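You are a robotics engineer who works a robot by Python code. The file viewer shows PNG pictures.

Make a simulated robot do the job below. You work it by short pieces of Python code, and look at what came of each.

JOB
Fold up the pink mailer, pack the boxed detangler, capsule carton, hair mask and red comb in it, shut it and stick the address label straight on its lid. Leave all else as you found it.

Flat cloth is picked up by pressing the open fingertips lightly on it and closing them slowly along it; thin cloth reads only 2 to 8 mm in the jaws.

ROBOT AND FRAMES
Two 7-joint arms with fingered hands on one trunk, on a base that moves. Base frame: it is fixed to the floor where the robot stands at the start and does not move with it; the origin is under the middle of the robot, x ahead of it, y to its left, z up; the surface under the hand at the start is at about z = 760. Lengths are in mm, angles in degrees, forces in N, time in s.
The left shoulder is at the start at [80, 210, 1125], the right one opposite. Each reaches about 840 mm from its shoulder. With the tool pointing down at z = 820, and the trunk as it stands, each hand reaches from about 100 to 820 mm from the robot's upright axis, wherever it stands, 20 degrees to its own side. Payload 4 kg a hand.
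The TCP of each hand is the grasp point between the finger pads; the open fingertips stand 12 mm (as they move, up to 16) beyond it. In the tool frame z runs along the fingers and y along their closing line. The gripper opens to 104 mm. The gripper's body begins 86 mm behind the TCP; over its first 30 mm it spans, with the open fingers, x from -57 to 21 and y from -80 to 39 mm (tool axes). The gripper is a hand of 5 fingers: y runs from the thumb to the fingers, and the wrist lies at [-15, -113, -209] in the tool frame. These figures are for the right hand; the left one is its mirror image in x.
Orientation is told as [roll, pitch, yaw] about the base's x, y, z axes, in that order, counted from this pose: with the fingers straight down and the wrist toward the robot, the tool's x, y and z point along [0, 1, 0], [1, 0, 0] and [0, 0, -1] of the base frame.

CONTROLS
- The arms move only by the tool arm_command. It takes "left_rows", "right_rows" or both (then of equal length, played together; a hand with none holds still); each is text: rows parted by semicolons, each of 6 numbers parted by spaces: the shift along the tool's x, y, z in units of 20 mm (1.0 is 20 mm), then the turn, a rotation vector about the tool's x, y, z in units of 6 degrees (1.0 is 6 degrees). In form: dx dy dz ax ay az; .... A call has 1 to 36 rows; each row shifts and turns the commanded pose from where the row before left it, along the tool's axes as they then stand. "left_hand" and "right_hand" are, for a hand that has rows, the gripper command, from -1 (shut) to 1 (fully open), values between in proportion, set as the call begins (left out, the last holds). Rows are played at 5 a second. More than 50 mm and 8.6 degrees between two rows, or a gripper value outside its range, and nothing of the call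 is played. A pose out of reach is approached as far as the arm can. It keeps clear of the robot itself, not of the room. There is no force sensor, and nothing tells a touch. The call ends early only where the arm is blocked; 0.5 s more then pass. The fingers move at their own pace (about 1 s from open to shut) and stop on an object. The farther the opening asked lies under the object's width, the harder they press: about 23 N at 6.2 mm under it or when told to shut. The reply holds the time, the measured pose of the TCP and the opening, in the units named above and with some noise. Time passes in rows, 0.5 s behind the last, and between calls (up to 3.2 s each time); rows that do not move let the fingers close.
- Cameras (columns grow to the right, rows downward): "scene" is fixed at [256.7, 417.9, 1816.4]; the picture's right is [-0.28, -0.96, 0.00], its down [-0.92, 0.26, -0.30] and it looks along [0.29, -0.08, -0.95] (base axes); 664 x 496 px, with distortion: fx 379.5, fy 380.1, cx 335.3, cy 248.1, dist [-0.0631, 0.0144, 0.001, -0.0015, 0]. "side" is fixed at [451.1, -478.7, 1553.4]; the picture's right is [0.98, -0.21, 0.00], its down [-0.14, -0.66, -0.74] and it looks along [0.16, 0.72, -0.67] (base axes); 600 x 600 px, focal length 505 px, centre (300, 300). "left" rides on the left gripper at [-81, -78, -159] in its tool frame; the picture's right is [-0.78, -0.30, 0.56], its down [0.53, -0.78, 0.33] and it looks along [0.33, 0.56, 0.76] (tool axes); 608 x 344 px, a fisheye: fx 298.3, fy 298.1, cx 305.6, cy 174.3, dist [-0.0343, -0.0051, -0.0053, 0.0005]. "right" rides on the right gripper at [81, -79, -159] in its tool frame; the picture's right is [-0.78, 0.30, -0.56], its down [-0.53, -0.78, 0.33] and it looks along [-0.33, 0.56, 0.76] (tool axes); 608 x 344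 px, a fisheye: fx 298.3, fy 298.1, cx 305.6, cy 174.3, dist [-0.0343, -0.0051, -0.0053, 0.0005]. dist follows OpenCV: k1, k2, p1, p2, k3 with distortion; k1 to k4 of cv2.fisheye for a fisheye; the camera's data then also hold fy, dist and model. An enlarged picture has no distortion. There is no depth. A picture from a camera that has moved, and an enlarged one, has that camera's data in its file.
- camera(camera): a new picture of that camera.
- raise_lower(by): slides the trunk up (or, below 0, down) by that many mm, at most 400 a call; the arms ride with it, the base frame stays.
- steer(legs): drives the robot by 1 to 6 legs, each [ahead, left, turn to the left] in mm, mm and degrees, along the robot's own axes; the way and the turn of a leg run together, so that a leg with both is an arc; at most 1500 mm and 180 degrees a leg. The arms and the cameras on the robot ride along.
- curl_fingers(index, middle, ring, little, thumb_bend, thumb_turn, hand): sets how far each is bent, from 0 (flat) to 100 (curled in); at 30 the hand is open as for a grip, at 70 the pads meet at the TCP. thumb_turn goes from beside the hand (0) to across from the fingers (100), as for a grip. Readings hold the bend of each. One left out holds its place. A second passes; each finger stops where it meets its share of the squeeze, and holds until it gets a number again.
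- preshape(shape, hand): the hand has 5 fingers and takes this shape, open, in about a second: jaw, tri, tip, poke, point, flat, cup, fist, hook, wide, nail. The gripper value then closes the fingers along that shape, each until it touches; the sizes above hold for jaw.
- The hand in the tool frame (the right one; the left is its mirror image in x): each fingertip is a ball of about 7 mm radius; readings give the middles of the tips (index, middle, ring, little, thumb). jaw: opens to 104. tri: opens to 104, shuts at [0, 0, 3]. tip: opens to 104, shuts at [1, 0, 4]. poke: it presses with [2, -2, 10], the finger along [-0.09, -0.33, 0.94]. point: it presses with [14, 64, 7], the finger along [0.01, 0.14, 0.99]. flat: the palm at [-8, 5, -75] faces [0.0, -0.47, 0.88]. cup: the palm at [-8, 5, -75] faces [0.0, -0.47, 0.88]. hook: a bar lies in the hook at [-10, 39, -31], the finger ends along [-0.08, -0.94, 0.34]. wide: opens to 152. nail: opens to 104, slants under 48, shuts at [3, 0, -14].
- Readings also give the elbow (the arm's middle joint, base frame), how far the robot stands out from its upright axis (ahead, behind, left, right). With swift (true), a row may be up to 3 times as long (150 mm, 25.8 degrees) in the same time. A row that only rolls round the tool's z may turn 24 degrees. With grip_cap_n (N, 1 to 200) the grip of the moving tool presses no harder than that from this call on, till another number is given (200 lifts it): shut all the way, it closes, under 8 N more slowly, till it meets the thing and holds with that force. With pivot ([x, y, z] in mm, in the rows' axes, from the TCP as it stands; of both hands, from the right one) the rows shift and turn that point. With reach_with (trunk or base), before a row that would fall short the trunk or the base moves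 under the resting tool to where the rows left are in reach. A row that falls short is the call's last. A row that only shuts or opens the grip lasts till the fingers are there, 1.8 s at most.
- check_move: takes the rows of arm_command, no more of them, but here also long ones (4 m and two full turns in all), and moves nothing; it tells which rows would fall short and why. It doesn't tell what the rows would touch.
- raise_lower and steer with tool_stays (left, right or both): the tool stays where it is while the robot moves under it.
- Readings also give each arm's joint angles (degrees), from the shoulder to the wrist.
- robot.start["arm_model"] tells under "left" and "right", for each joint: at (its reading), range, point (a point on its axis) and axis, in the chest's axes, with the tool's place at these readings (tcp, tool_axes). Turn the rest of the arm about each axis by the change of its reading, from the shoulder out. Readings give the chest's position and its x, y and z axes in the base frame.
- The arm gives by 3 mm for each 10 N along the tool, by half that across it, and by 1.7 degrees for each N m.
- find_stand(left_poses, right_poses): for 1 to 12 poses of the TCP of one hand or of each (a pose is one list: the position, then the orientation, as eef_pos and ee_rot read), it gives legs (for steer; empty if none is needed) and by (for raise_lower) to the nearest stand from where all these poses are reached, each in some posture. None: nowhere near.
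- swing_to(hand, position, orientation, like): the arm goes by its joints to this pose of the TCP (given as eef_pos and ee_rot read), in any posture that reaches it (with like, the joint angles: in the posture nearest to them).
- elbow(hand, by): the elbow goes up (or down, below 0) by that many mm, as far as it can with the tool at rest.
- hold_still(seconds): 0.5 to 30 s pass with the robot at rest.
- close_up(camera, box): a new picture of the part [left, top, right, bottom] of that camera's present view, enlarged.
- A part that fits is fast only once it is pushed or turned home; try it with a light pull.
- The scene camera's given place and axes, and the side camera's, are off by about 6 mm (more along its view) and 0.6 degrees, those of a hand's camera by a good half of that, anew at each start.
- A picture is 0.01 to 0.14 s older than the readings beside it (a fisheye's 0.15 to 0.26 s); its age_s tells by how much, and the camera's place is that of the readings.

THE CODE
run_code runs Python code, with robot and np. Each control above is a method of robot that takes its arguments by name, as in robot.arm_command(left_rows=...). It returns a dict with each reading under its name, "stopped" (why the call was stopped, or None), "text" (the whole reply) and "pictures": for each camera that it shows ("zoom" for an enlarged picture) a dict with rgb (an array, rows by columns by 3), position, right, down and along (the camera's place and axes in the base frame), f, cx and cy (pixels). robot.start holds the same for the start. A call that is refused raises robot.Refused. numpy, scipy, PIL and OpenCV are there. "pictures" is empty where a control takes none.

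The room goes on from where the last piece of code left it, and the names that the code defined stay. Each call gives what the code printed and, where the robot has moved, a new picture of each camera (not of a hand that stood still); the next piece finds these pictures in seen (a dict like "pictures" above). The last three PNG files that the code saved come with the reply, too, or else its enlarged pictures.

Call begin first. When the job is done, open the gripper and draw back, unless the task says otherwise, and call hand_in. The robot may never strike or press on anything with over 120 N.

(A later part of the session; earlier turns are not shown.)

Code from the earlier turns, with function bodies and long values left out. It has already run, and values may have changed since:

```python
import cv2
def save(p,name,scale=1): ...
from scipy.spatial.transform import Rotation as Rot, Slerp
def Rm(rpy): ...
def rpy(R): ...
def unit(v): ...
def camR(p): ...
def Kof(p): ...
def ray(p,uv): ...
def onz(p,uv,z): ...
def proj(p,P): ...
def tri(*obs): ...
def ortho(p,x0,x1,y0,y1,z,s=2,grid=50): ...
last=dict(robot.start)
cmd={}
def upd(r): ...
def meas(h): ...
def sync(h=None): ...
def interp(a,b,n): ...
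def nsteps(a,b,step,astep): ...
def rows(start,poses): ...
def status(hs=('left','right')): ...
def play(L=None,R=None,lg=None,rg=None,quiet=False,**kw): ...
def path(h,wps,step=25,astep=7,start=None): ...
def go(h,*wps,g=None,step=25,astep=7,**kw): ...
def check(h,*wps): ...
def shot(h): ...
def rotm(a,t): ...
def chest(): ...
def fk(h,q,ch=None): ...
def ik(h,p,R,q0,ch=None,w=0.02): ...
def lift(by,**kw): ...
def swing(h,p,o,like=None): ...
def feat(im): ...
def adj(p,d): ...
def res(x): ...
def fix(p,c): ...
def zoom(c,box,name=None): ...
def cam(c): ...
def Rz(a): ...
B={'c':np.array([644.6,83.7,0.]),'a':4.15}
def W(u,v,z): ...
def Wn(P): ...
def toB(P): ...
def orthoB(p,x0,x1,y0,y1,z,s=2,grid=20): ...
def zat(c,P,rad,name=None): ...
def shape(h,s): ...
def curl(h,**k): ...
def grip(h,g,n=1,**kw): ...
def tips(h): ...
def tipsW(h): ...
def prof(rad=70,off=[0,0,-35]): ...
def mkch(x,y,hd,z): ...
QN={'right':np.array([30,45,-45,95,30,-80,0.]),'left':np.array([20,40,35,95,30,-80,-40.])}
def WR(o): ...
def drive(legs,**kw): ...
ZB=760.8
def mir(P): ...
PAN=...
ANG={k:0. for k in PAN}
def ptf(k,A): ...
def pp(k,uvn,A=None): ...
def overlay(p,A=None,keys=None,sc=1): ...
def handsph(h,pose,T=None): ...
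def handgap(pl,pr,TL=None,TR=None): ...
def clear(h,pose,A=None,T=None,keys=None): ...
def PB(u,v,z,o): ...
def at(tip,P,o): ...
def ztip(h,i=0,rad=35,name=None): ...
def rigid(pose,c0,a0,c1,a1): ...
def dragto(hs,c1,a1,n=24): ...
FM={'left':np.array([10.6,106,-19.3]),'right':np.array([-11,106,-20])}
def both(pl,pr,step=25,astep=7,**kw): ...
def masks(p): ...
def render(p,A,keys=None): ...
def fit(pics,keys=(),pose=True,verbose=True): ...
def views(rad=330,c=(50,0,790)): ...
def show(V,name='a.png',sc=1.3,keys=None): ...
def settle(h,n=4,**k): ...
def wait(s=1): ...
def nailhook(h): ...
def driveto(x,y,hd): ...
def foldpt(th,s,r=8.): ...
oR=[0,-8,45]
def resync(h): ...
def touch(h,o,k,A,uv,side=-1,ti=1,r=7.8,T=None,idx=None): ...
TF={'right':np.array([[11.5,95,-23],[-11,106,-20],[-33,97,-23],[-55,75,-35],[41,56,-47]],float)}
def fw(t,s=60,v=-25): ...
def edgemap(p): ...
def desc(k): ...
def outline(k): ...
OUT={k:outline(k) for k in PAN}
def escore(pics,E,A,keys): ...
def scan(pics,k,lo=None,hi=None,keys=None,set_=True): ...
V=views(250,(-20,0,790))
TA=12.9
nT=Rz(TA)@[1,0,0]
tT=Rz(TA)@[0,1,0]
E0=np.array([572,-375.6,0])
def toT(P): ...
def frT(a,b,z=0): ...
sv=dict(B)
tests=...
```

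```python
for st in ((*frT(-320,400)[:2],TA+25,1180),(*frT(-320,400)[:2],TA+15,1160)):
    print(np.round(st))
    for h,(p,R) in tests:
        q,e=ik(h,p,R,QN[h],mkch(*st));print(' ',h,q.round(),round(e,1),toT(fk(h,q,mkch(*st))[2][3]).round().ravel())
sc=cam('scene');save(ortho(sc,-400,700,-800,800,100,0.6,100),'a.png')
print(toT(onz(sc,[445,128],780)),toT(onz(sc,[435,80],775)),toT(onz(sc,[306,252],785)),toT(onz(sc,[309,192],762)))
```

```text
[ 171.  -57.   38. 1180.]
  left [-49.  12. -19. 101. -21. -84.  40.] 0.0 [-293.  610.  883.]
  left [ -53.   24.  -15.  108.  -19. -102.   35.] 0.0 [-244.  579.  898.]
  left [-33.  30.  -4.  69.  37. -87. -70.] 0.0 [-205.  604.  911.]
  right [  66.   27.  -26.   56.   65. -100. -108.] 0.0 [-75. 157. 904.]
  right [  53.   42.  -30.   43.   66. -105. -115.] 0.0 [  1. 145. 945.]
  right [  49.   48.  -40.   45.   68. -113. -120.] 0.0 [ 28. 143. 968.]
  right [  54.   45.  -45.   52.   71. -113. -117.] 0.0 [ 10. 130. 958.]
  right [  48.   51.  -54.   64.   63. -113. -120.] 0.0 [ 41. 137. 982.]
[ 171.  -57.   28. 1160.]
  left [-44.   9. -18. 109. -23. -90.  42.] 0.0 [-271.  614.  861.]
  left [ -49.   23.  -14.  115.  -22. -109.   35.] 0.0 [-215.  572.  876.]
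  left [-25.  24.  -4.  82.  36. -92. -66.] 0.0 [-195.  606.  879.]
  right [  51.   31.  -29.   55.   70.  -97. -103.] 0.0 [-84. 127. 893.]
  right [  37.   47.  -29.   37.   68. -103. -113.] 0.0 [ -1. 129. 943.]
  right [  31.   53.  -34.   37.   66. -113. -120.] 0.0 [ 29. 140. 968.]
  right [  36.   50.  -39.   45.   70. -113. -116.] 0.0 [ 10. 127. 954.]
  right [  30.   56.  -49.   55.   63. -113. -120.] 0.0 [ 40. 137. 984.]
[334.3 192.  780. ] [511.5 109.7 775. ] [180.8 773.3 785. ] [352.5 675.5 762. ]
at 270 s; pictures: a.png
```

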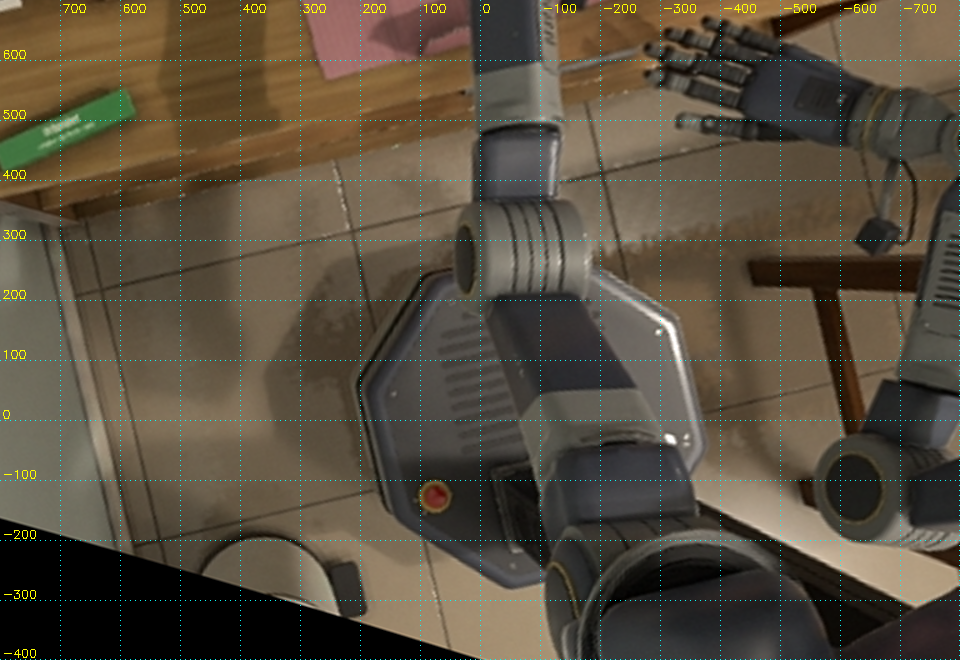

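```python
def rob(x,y,z,o):
    X,Y,H=last['robot x, y, heading'];return (np.array([X,Y,0])+Rz(H)@[x,y,z],Rz(H)@Rm(o))
def park(z=960):
    both((cmd['left'][0]*[1,1,0]+[0,0,max(z-40,cmd['left'][0][2])],cmd['left'][1]),(cmd['right'][0]*[1,1,0]+[0,0,max(z-40,cmd['right'][0][2])],cmd['right'][1]),quiet=True)
    both(rob(420,230,z,[0,-10,-25]),rob(400,-260,z,[0,-10,25]))
go('left',(cmd['left'][0]+[0,0,20],None),step=8)
park(940)
driveto(*frT(-320,410)[:2],TA+20)
V=views(300,(30,0,790));fit(V);scan(V,'F');show(V)
grip('left',-0.1)
swing('left',*PB(-76,-15,890,[0,0,-5]),like=[-45,15,-15,105,-20,-95,40])
swing('right',*at(FM['right'],(120,-230,850),[0,-15,90]),like=[60,27,-26,60,65,-100,-108])
```

```text
left pos [600.5  86.7 788.8] rpy [  0.1   0.1 -63.1] err [-0.6 -0.5  0.8] aerr 0.2 gap 61.0 J [ -8.  48.  -4.  40.  38. -74. -71.]
left pos [375.7 265.6 937.5] rpy [ -0.2  -9.8 -11.8] err [-0.8 -1.5 -2.5] aerr 0.3 gap 60.6 J [ 13.   9.  13. 124.  33. -99. -36.]
right pos [ 470.2 -215.4  942.9] rpy [ 0.1 -9.7 38.3] err [ 0.4 -1.   2.9] aerr 0.3 gap 0.0 J [ 79.  13. -50. 125.  45. -95. -31.]
None [169.4, -49.8, 33.1] [509.0, 270.0, 362.0, 384.0]
fit c [591.8  73. ] a 17.34 {} 5668
F [(93.0, 0.73), (81.5, 0.62), (74.5, 0.45)]
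left pos [523.7  36.1 890. ] rpy [ 0.   0.2 12.5] err [0.  0.1 0. ] aerr 0.3 gap 46.7 J [-46.  20. -16. 104. -18. -95.  36.]
right pos [ 793.3 -207.7  802.9] rpy [  0.1 -15.  107.3] err [-0.  -0.8 -0.3] aerr 0.1 gap 0.0 J [  62.   58.  -46.   24.   84. -102. -119.]
at 288 s; pictures: scene, right, left, side, a.png
```

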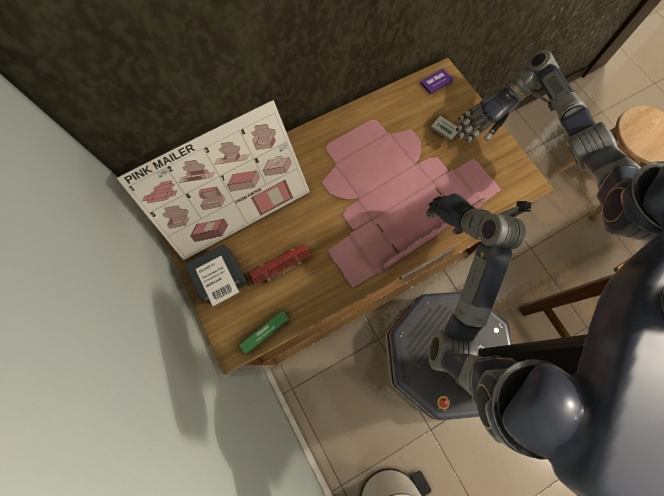

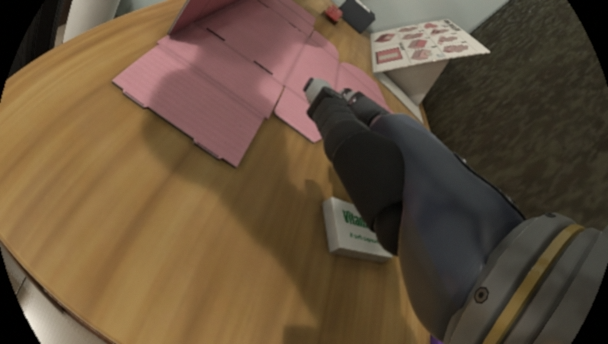

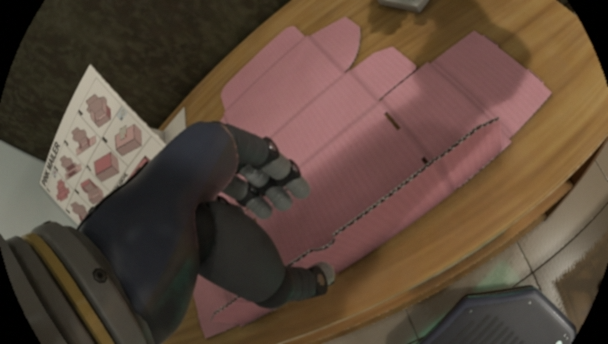

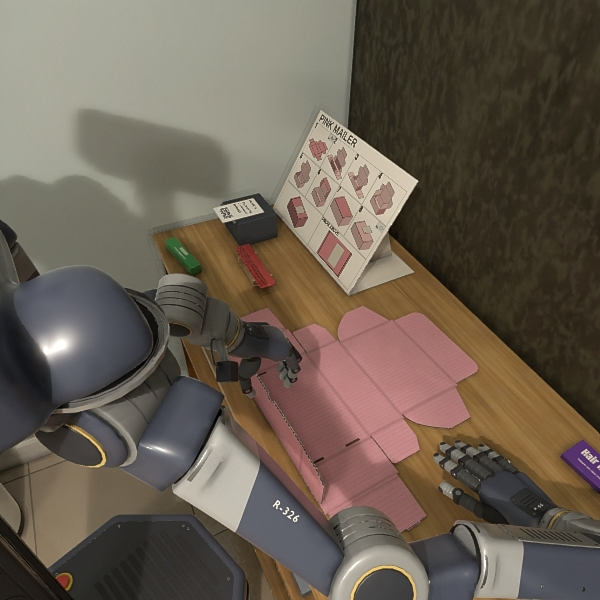

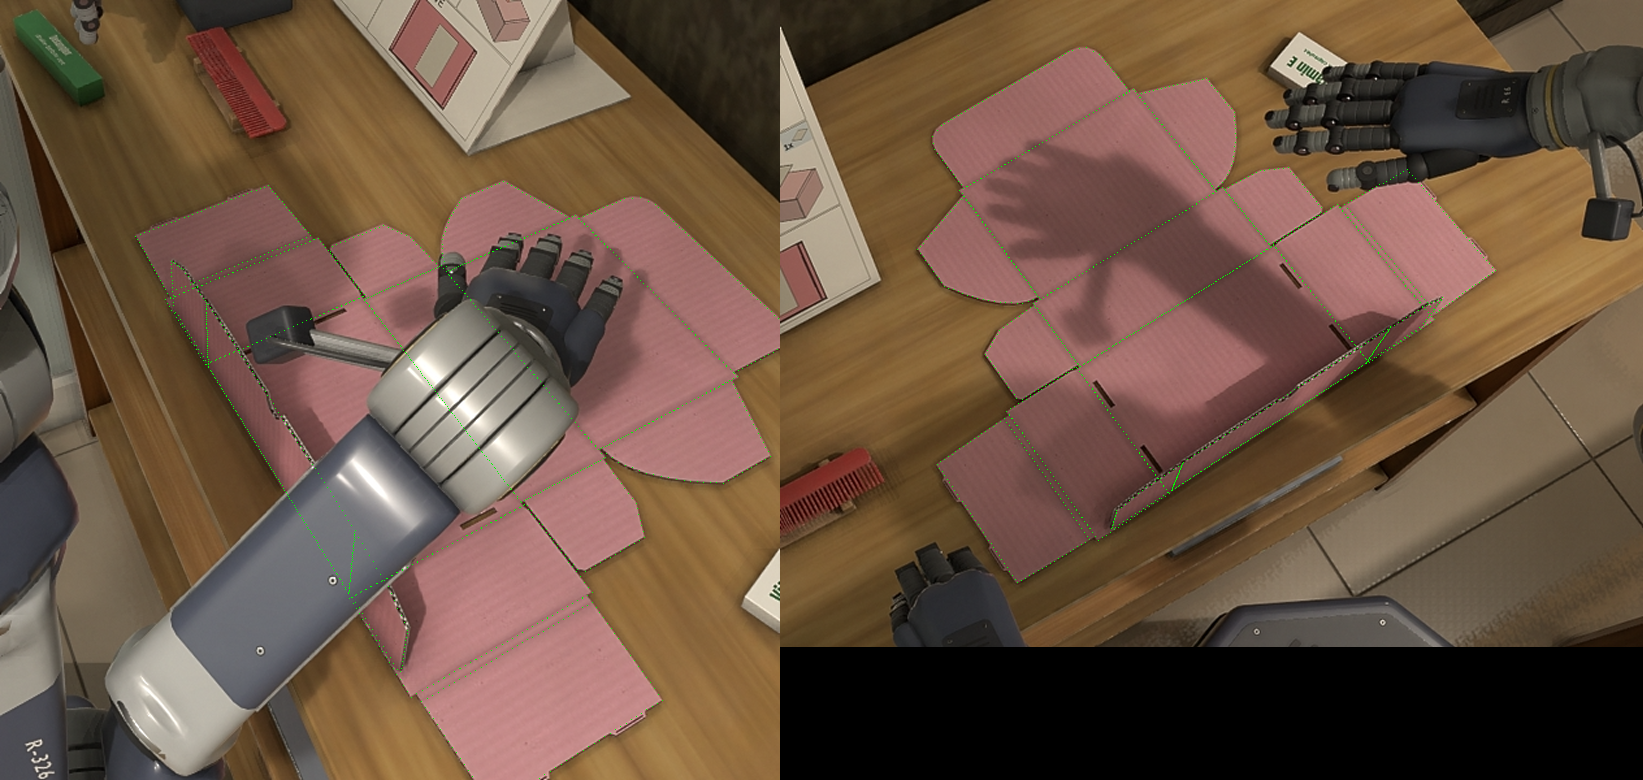

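```python
go('left',PB(-70,-18,850,[0,0,0]));go('left',PB(-70,-18,806,[0,0,0]),step=10)
grip('left',-1,grip_cap_n=15);grip('left',-1,2);print(last['left_finger_gap'],tips('left'))
go('left',(cmd['left'][0]+[0,0,6],None),step=3)
dragto(['left'],frT(92,425)[:2],TA-3,14)
V=views(300,(30,0,790));fit(V);show(V,'b.png')
go('left',(cmd['left'][0]+[0,0,60],None),step=8)
zat('side',W(100,-50,790),280,'a.png')
```

```text
left pos [528.2  34.3 850.2] rpy [-0.2  0.  17.2] err [-2.1 -0.7  0.2] aerr 0.2 gap 46.7 J [-47.  17. -16.  99. -22. -89.  43.]
left pos [528.7  35.2 806. ] rpy [-0.2  0.1 17.2] err [-1.6  0.2  0. ] aerr 0.3 gap 46.7 J [-47.  14. -16.  94. -23. -81.  46.]
0.0 [[ -6.5   4.2   4. ]
 [  9.2   4.7   3.1]
 [ 27.3   4.1  -0.5]
 [ 43.5   1.9 -11.7]
 [ -1.   -9.    2.4]]
left pos [530.2  33.9 811.4] rpy [-0.2  0.  17.2] err [-0.1 -1.1 -0.6] aerr 0.2 gap 0.0 J [-47.  14. -16.  95. -22. -82.  46.]
left pos [499.9  30.3 811.4] rpy [ 0.1 -0.1  9.9] err [-1.   0.9 -0.6] aerr 0.1 gap 0.0 J [-46.   8. -18. 101. -21. -80.  39.]
fit c [563.5  64.5] a 15.71 {} 6072
left pos [500.7  28.2 869.9] rpy [ 0.1 -0.1  9.8] err [-0.2 -1.2 -2.1] aerr 0.2 gap 0.0 J [-47.  14. -18. 107. -19. -92.  36.]
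at 299 s; pictures: scene, left, side, b.png, a.png
```

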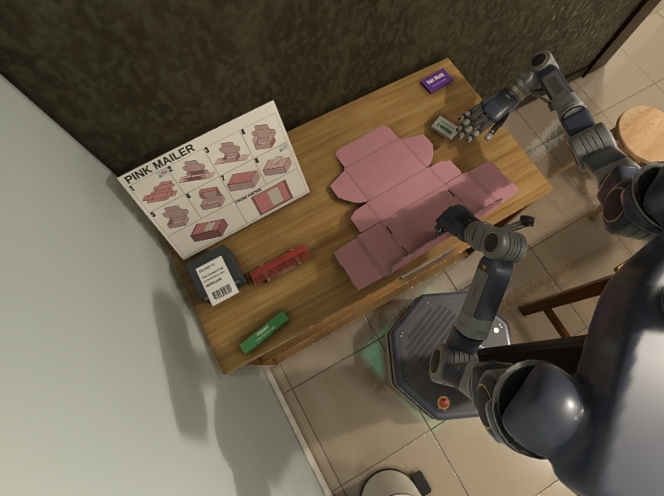

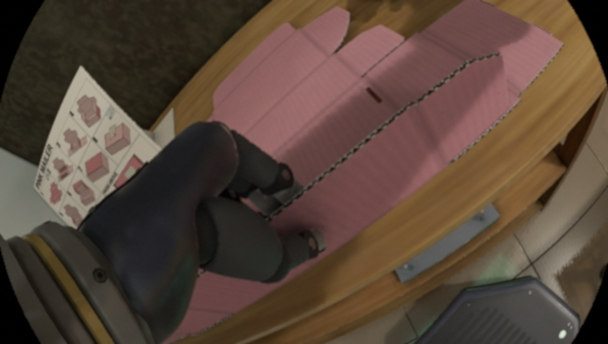

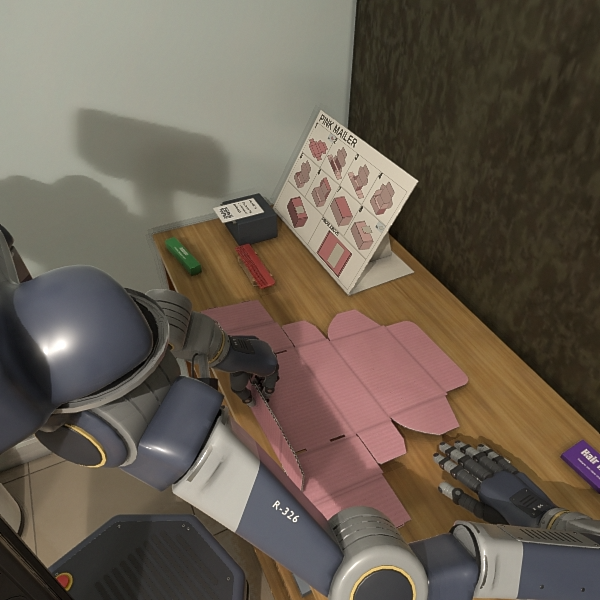

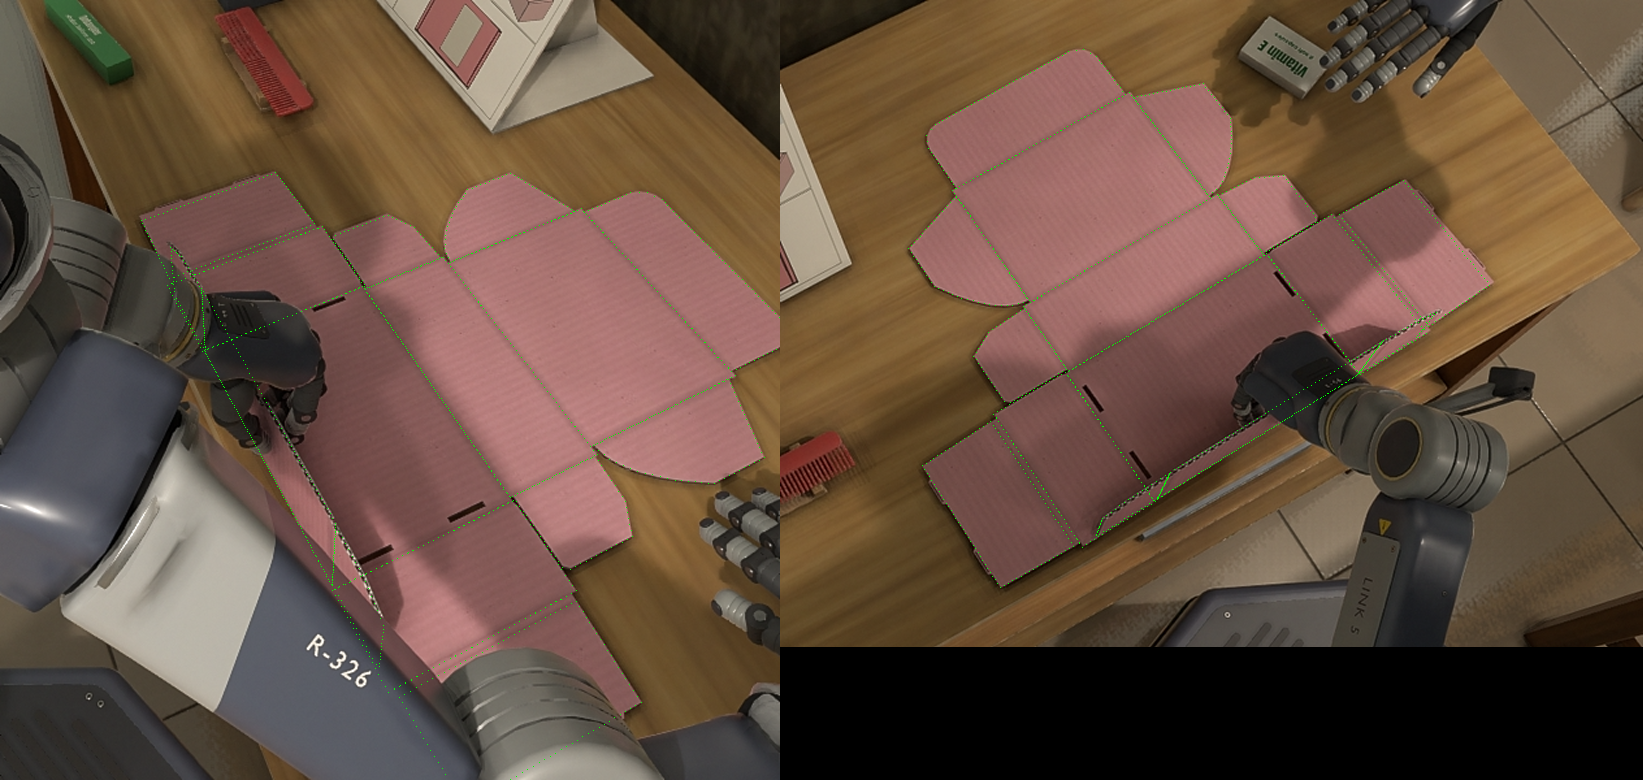

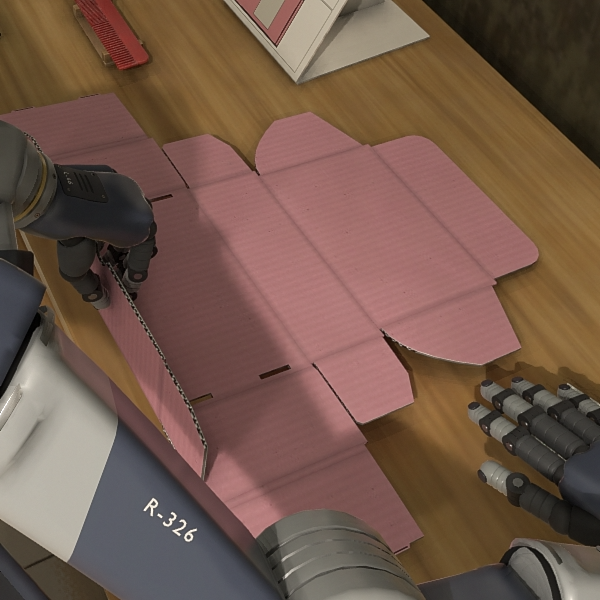

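```python
ANG.update(pz=0.,pp=0.,pr=0.)
def ptf(k,A):
    par,o,d,_=PAN[k]
    if par is None:return Rot.from_euler('xy',[A['pr'],A['pp']],degrees=True).as_matrix(),np.array([0,0,ZB+A['pz']])
    R,t=ptf(par,A);o=np.array([*o,0.]);Q=rotm(np.cross([*d,0.],[0,0,1.]),np.radians(A[k]))
    return R@Q,R@(o-Q@o)+t
V=views(330,(80,0,790))+[cam('right')]
ANG.update(pz=54,pp=9)
fit(V[:2],['pz','pp','pr','K','lid','T','SL','SR']);show(V[:2]);save(overlay(V[2],sc=2),'b.png')
print(pp('KR',[(75,-180),(132,-180),(148,-113),(75,-113)]),pp('WR',[(212,-174),(259,-174)]),pp('IR',[(66,-277),(-66,-277)]))
```

```text
fit c [560.5  60. ] a 15.71 {'pz': np.float64(53.5), 'pp': np.float64(9.0), 'pr': np.float64(0.0), 'K': np.float64(0.0), 'lid': np.float64(0.5), 'T': np.float64(2.5), 'SL': np.float64(0.0), 'SR': np.float64(-1.0)} 10238
[[  74.1 -180.   802.6]
 [ 130.4 -180.   793.7]
 [ 146.2 -113.   791.1]
 [  74.1 -113.   802.6]] [[ 209.5 -174.   781.7]
 [ 256.  -174.   774.7]] [[  64.7 -277.   801.2]
 [ -65.6 -277.   821.8]]
at 299 s; pictures: a.png, b.png
```

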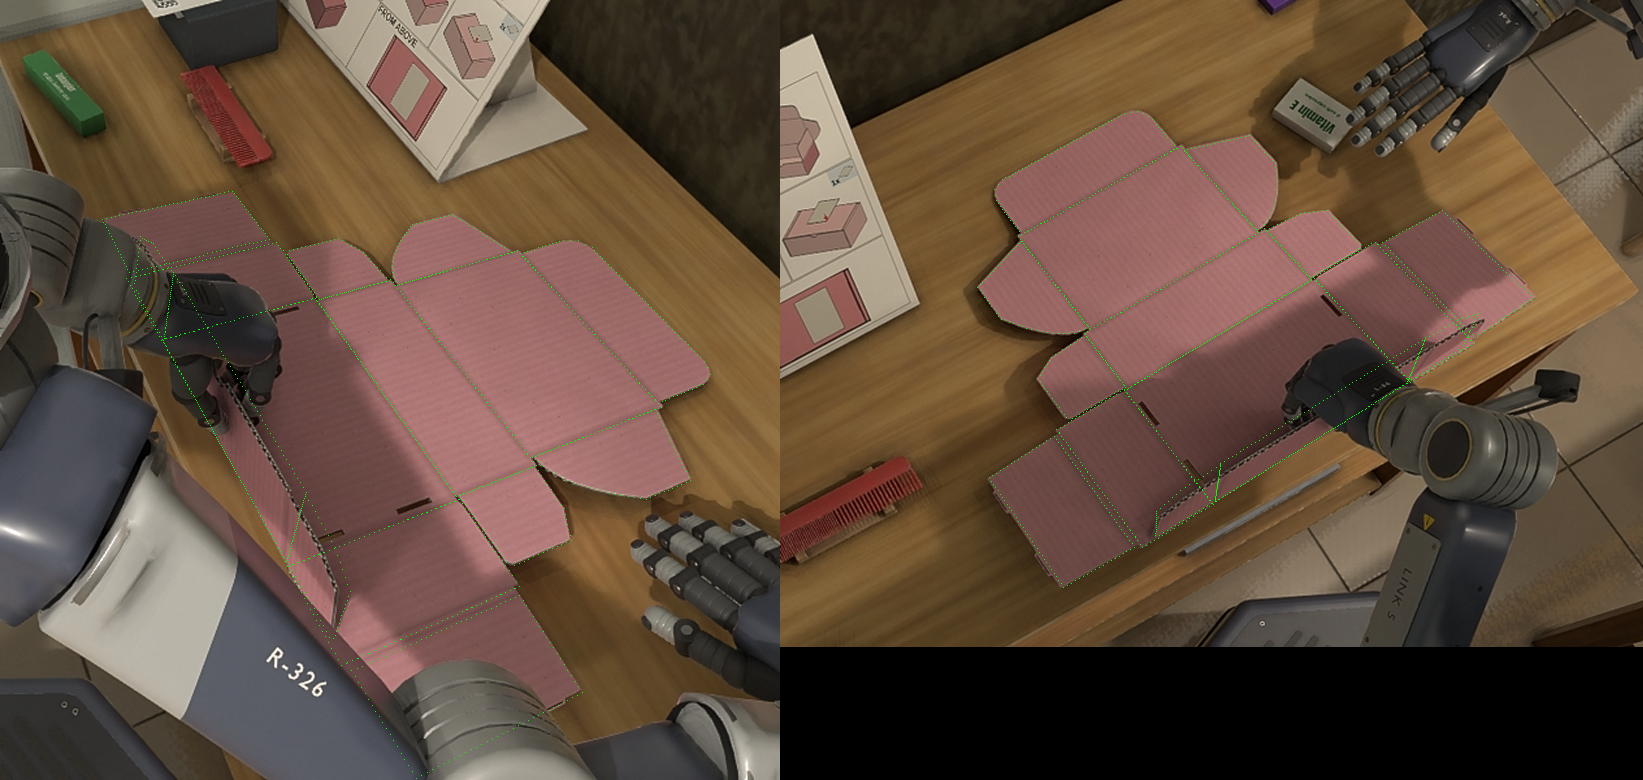

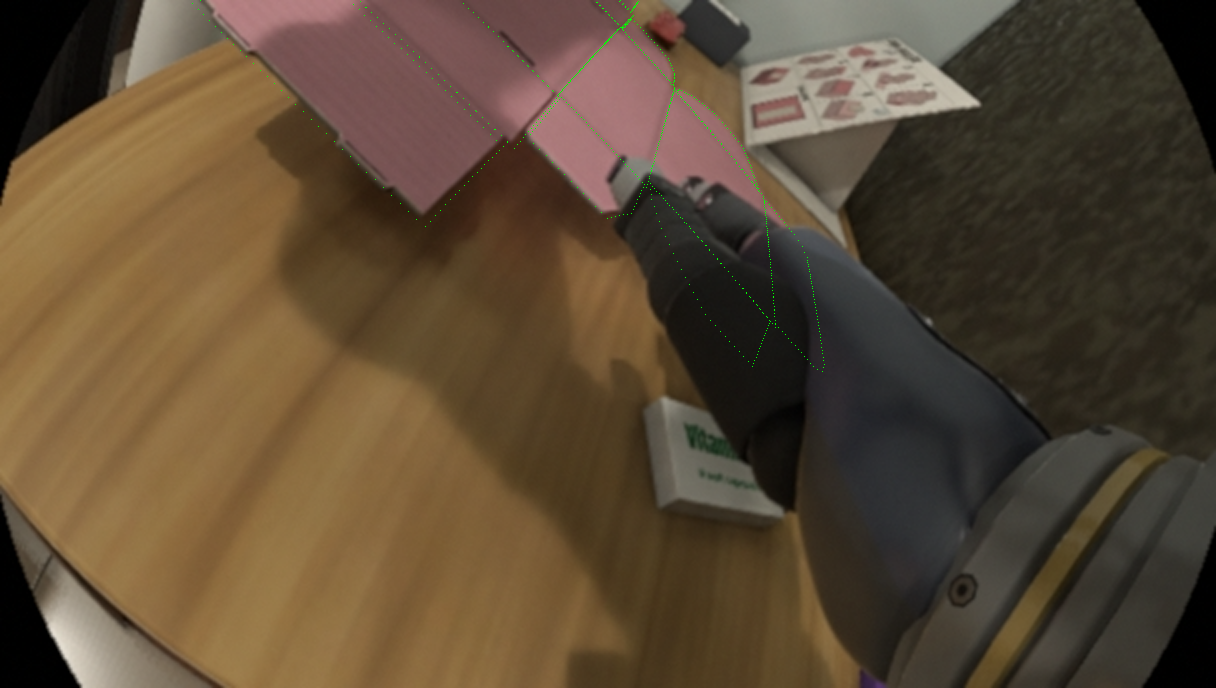

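```python
go('left',(cmd['left'][0]+[0,0,70],WR([0,4,-5])),step=8)
V=views(330,(80,0,820));ANG.update(pz=112,pp=18)
fit(V,['pz','pp','pr','K','lid','T','F']);show(V)
print(pp('KR',[(75,-180),(132,-180),(148,-113),(75,-113)]),pp('WR',[(212,-174),(259,-174)]))
for u in(115,130):
  for v in(-110,-95,-80):
    print(u,v,clear('right',at(FM['right'],(u,v,771),[0,-15,90]),T=TF['right']))
pv=zat('scene',frT(334,192,780),70,'b.png')
```

```text
left pos [500.9  30.6 941.8] rpy [ 0.2  4.2 10.7] err [-0.   1.2 -0.2] aerr 0.3 gap 0.0 J [ -48.   28.  -16.  109.  -15. -110.   32.]
fit c [550.8  65. ] a 18.65 {'pz': np.float64(109.2), 'pp': np.float64(18.0), 'pr': np.float64(0.0), 'K': np.float64(0.0), 'lid': np.float64(0.2), 'T': np.float64(0.2), 'F': np.float64(93.0)} 12275
[[  71.3 -180.   846.9]
 [ 125.5 -180.   829.3]
 [ 140.8 -113.   824.3]
 [  71.3 -113.   846.9]] [[ 201.7 -174.   804.8]
 [ 246.5 -174.   790.5]]
115 -110 {'table': 3.0, 'KR': (9.2, 55), 'WR': (7.8, 55)}
115 -95 {'table': 3.0, 'KR': (4.0, 14), 'WR': (-2.1, 55)}
115 -80 {'table': 3.0, 'K': (11.0, 55), 'KR': (1.1, 13), 'IR': (-2.5, 20), 'WR': (-5.4, 55)}
130 -110 {'table': 3.0, 'WR': (-2.7, 55)}
130 -95 {'table': 3.0, 'KR': (4.7, 14), 'WR': (-10.0, 55)}
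130 -80 {'table': 3.0, 'KR': (0.3, 14), 'IR': (-1.0, 20), 'WR': (-10.0, 55)}
at 301 s; pictures: scene, left, side, a.png, b.png
```

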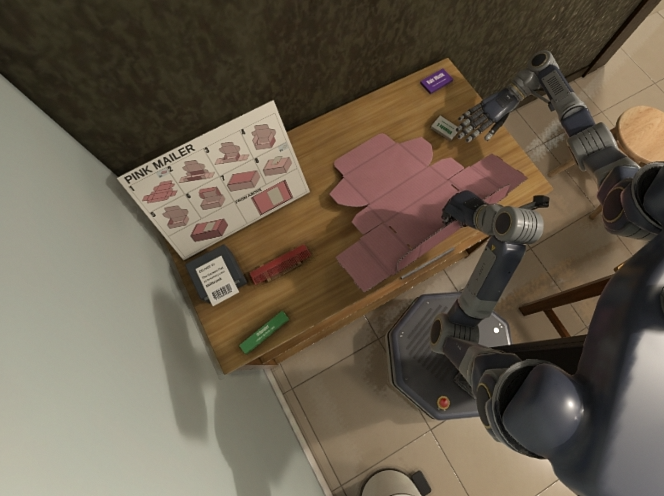

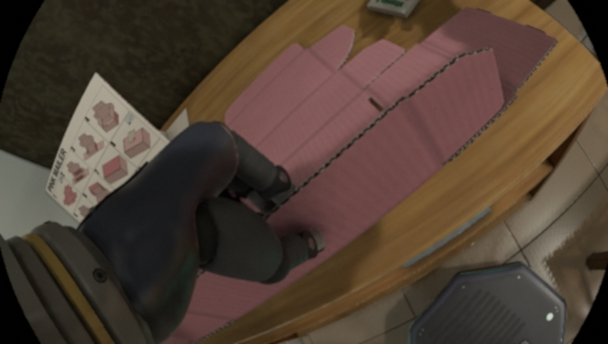

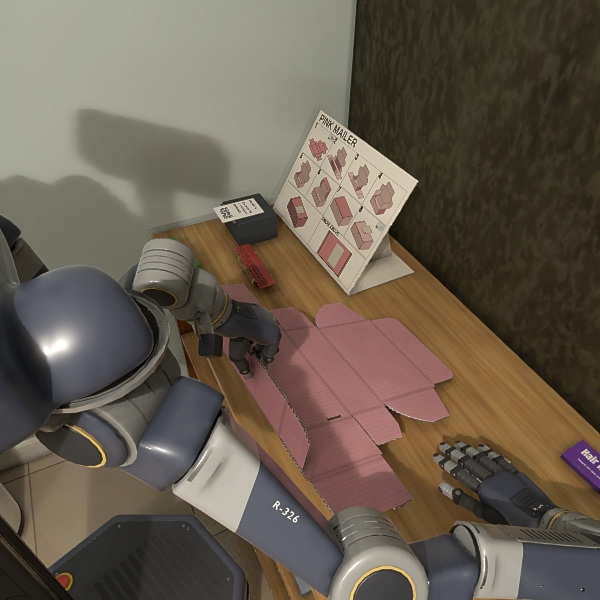

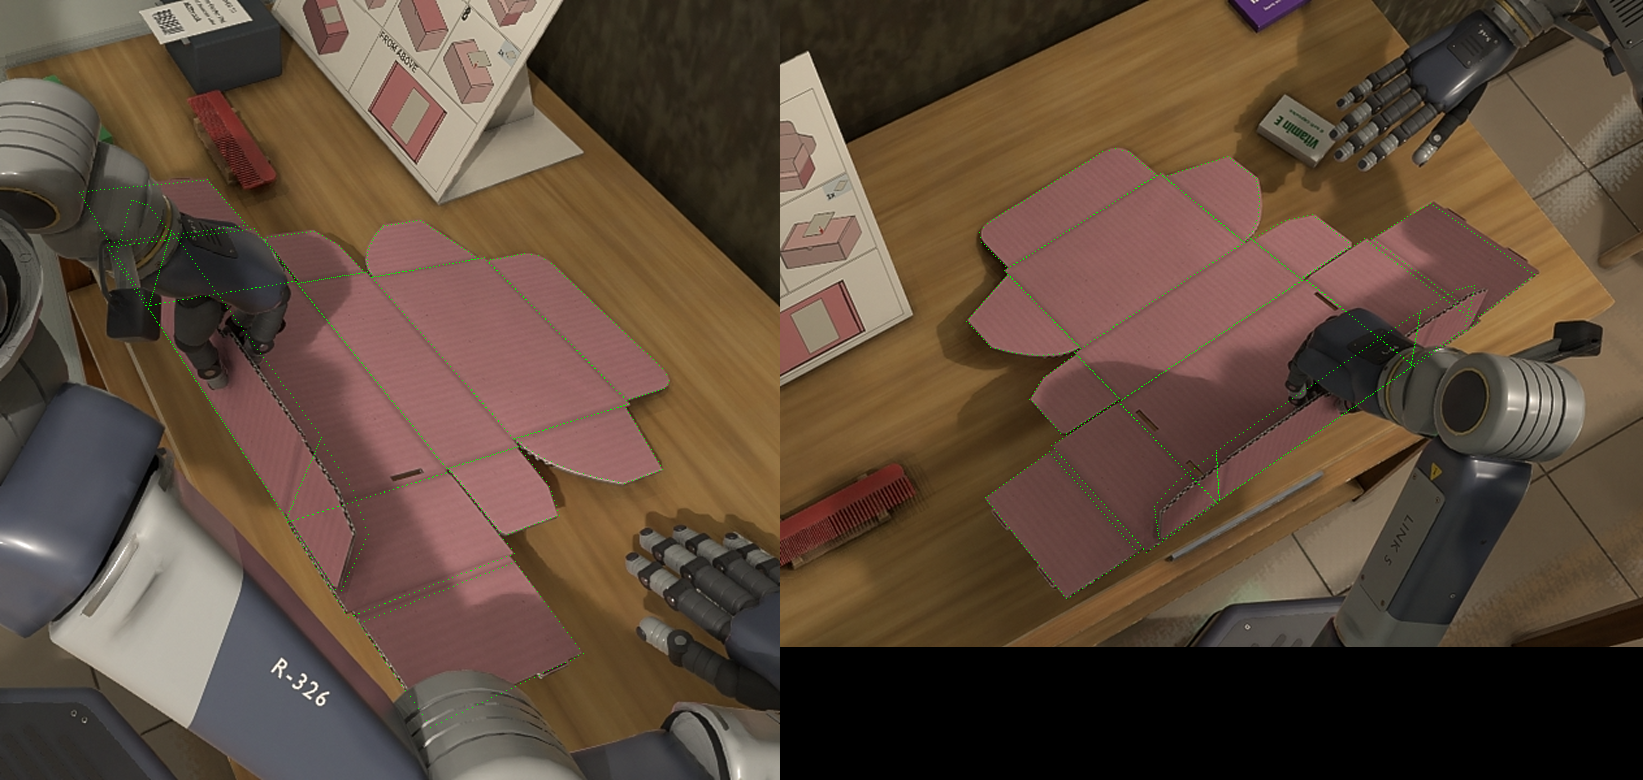

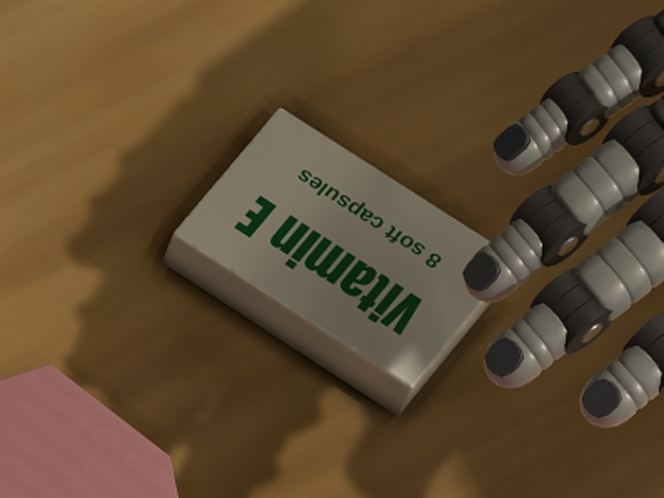

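```python
print('vitamin',toB(onz(pv,[[175,236],[282,108],[412,385]],780)))
w1=at(FM['right'],(115,-200,800),[0,-15,92]);w2=at(FM['right'],(115,-195,772),[0,-15,92]);w3=at(FM['right'],(115,-100,771.5),[0,-15,92])
for w in(w1,w2,w3):print(clear('right',w,T=TF['right']))
go('right',w1,(*w2,10),(*w3,10))
zat('side',W(100,-100,800),220,'a.png')
w4=at(FM['right'],(135,-92,772),[0,-15,102])
pl=(cmd['left'][0]*[1,1,0]+[0,0,809],WR([0,0,-5]))
both(pl,w4,step=7)
V=views(330,(80,0,790));ANG.update(pz=10,pp=-6,F=90)
fit(V,['pz','pp','pr','K','lid','KR','WR']);show(V,'b.png')
```

```text
vitamin [[ 261.1 -235.   780. ]
 [ 276.2 -284.7  780. ]
 [ 188.7 -257.8  780. ]]
{'table': 32.0}
{'table': 4.0}
{'table': 3.5, 'KR': (5.2, 14), 'WR': (-1.2, 55)}
right pos [715.  -86.9 724.1] rpy [  0.2 -15.  110.7] err [-0.7  1.  -0.6] aerr 0.2 gap 0.0 J [  62.   37.  -50.   47.   79.  -92. -110.]
left pos [502.   29.2 808.7] rpy [ 0.  -0.2 13.4] err [ 1.1 -0.2 -0.3] aerr 0.3 gap 0.0 J [-47.   9. -18. 100. -23. -82.  44.]
right pos [749.4 -66.2 726.4] rpy [  0.  -15.2 120.6] err [1.2 2.1 1.2] aerr 0.2 gap 0.0 J [  46.   50.  -47.   24.   84.  -94. -122.]
fit c [566.8  62. ] a 15.40 {'pz': np.float64(26.8), 'pp': np.float64(-6.0), 'pr': np.float64(-1.5), 'K': np.float64(0.0), 'lid': np.float64(6.8), 'KR': np.float64(12.2), 'WR': np.float64(3.8)} 9014
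at 310 s; pictures: scene, right, left, side, a.png, b.png
```

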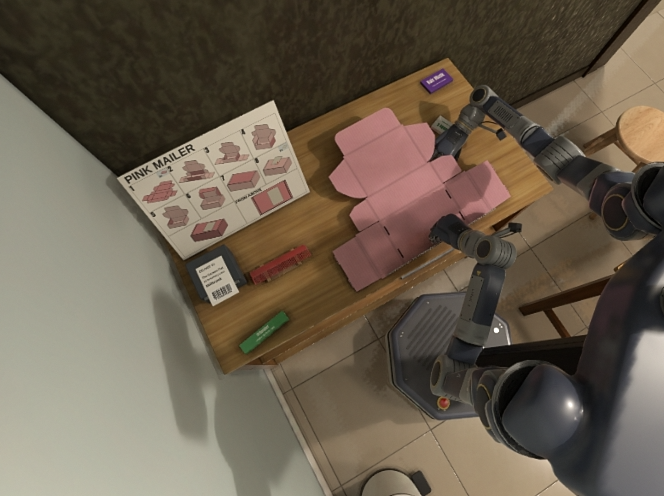

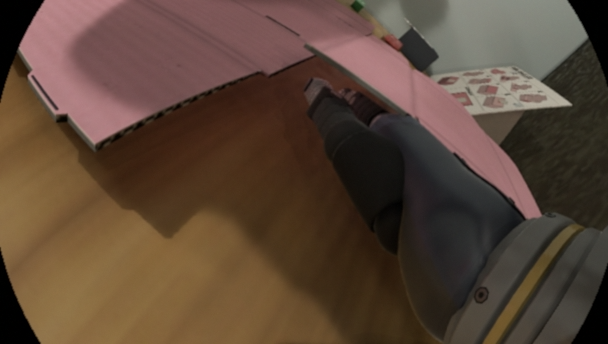

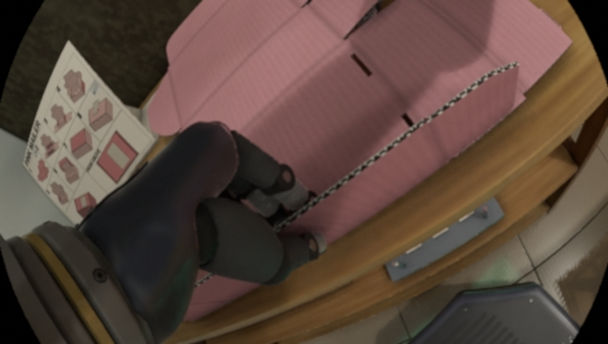

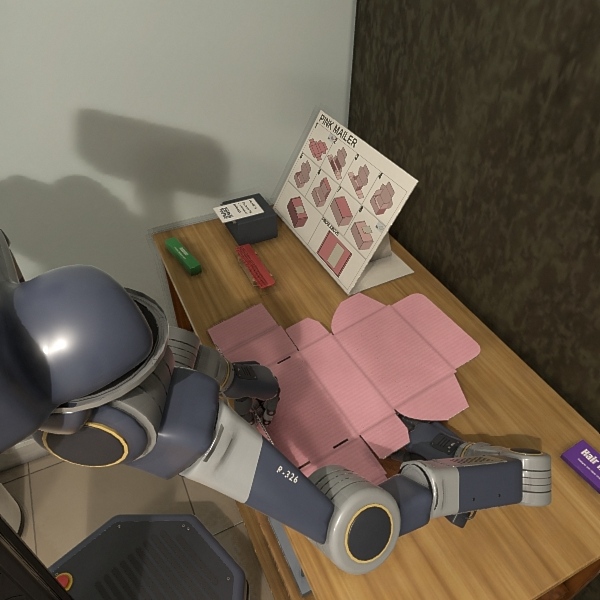

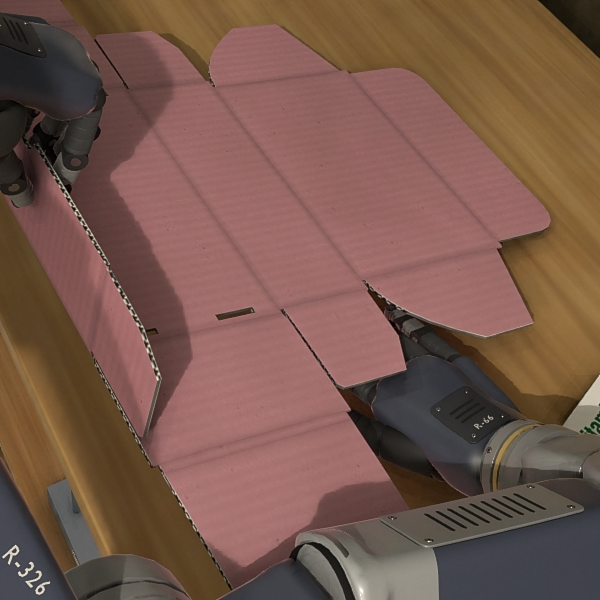

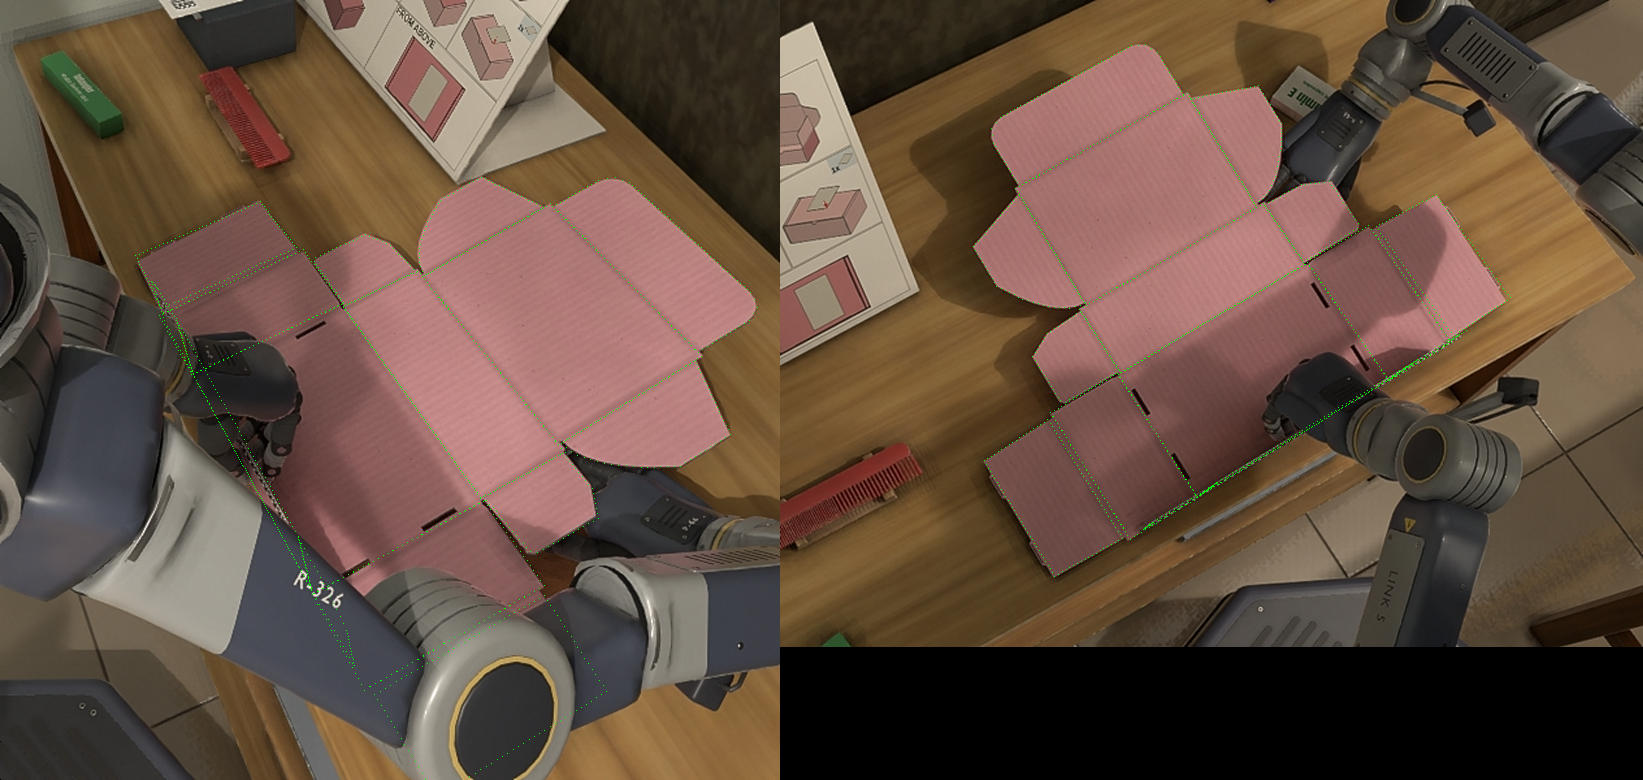

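```python
def Ry(a): return Rot.from_euler('y',a,degrees=True).as_matrix()
def Rx(a): return Rot.from_euler('x',a,degrees=True).as_matrix()
go('left',(cmd['left'][0]+Rz(15)@[-4,0,-4],WR([0,0,0])),step=4)
grip('left',-0.3,3,grip_cap_n=200)
go('left',(cmd['left'][0]+[0,0,75],None),step=15)
V=views(330,(80,0,790));ANG.update(pz=15,pp=-9,pr=-3,F=90)
fit(V,['pz','pp','pr','K','lid','KR','WR','SL']);show(V,'b.png')
oH=Ry(-15)@Rm([0,0,-90]);JI={'left':np.array([-6,58.5,3.3]),'right':np.array([6,58.5,3.3])}
go('left',at(JI['left'],(-15,-55,880),oH),g=1)
print(tips('left'))
```

```text
left pos [497.3  28.8 805.5] rpy [-0.1  0.2 15.2] err [0.2 0.4 0.5] aerr 0.3 gap 0.0 J [-47.   9. -18.  99. -24. -82.  46.]
left pos [496.7  27.4 878.6] rpy [-0.2  0.1 15.2] err [-0.4 -1.  -1.4] aerr 0.3 gap 36.6 J [-48.  16. -18. 108. -22. -96.  42.]
fit c [561.8  70. ] a 15.90 {'pz': np.float64(18.0), 'pp': np.float64(-9.0), 'pr': np.float64(-8.0), 'K': np.float64(-16.0), 'lid': np.float64(10.8), 'KR': np.float64(3.2), 'WR': np.float64(6.8), 'SL': np.float64(6.0)} 9908
left pos [551.   71.4 884.4] rpy [ 14.9   0.1 -74.4] err [-0.2  0.8 -0.3] aerr 0.3 gap 103.1 J [-22.  26. -14.  95.  36. -92. -66.]
[[ -5.7  55.4   4.3]
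 [ 10.9  59.1   3.2]
 [ 25.9  60.1  -0.5]
 [ 43.4  56.8 -18.7]
 [ -0.9 -59.4   0.9]]
at 317 s; pictures: scene, left, side, b.png
```

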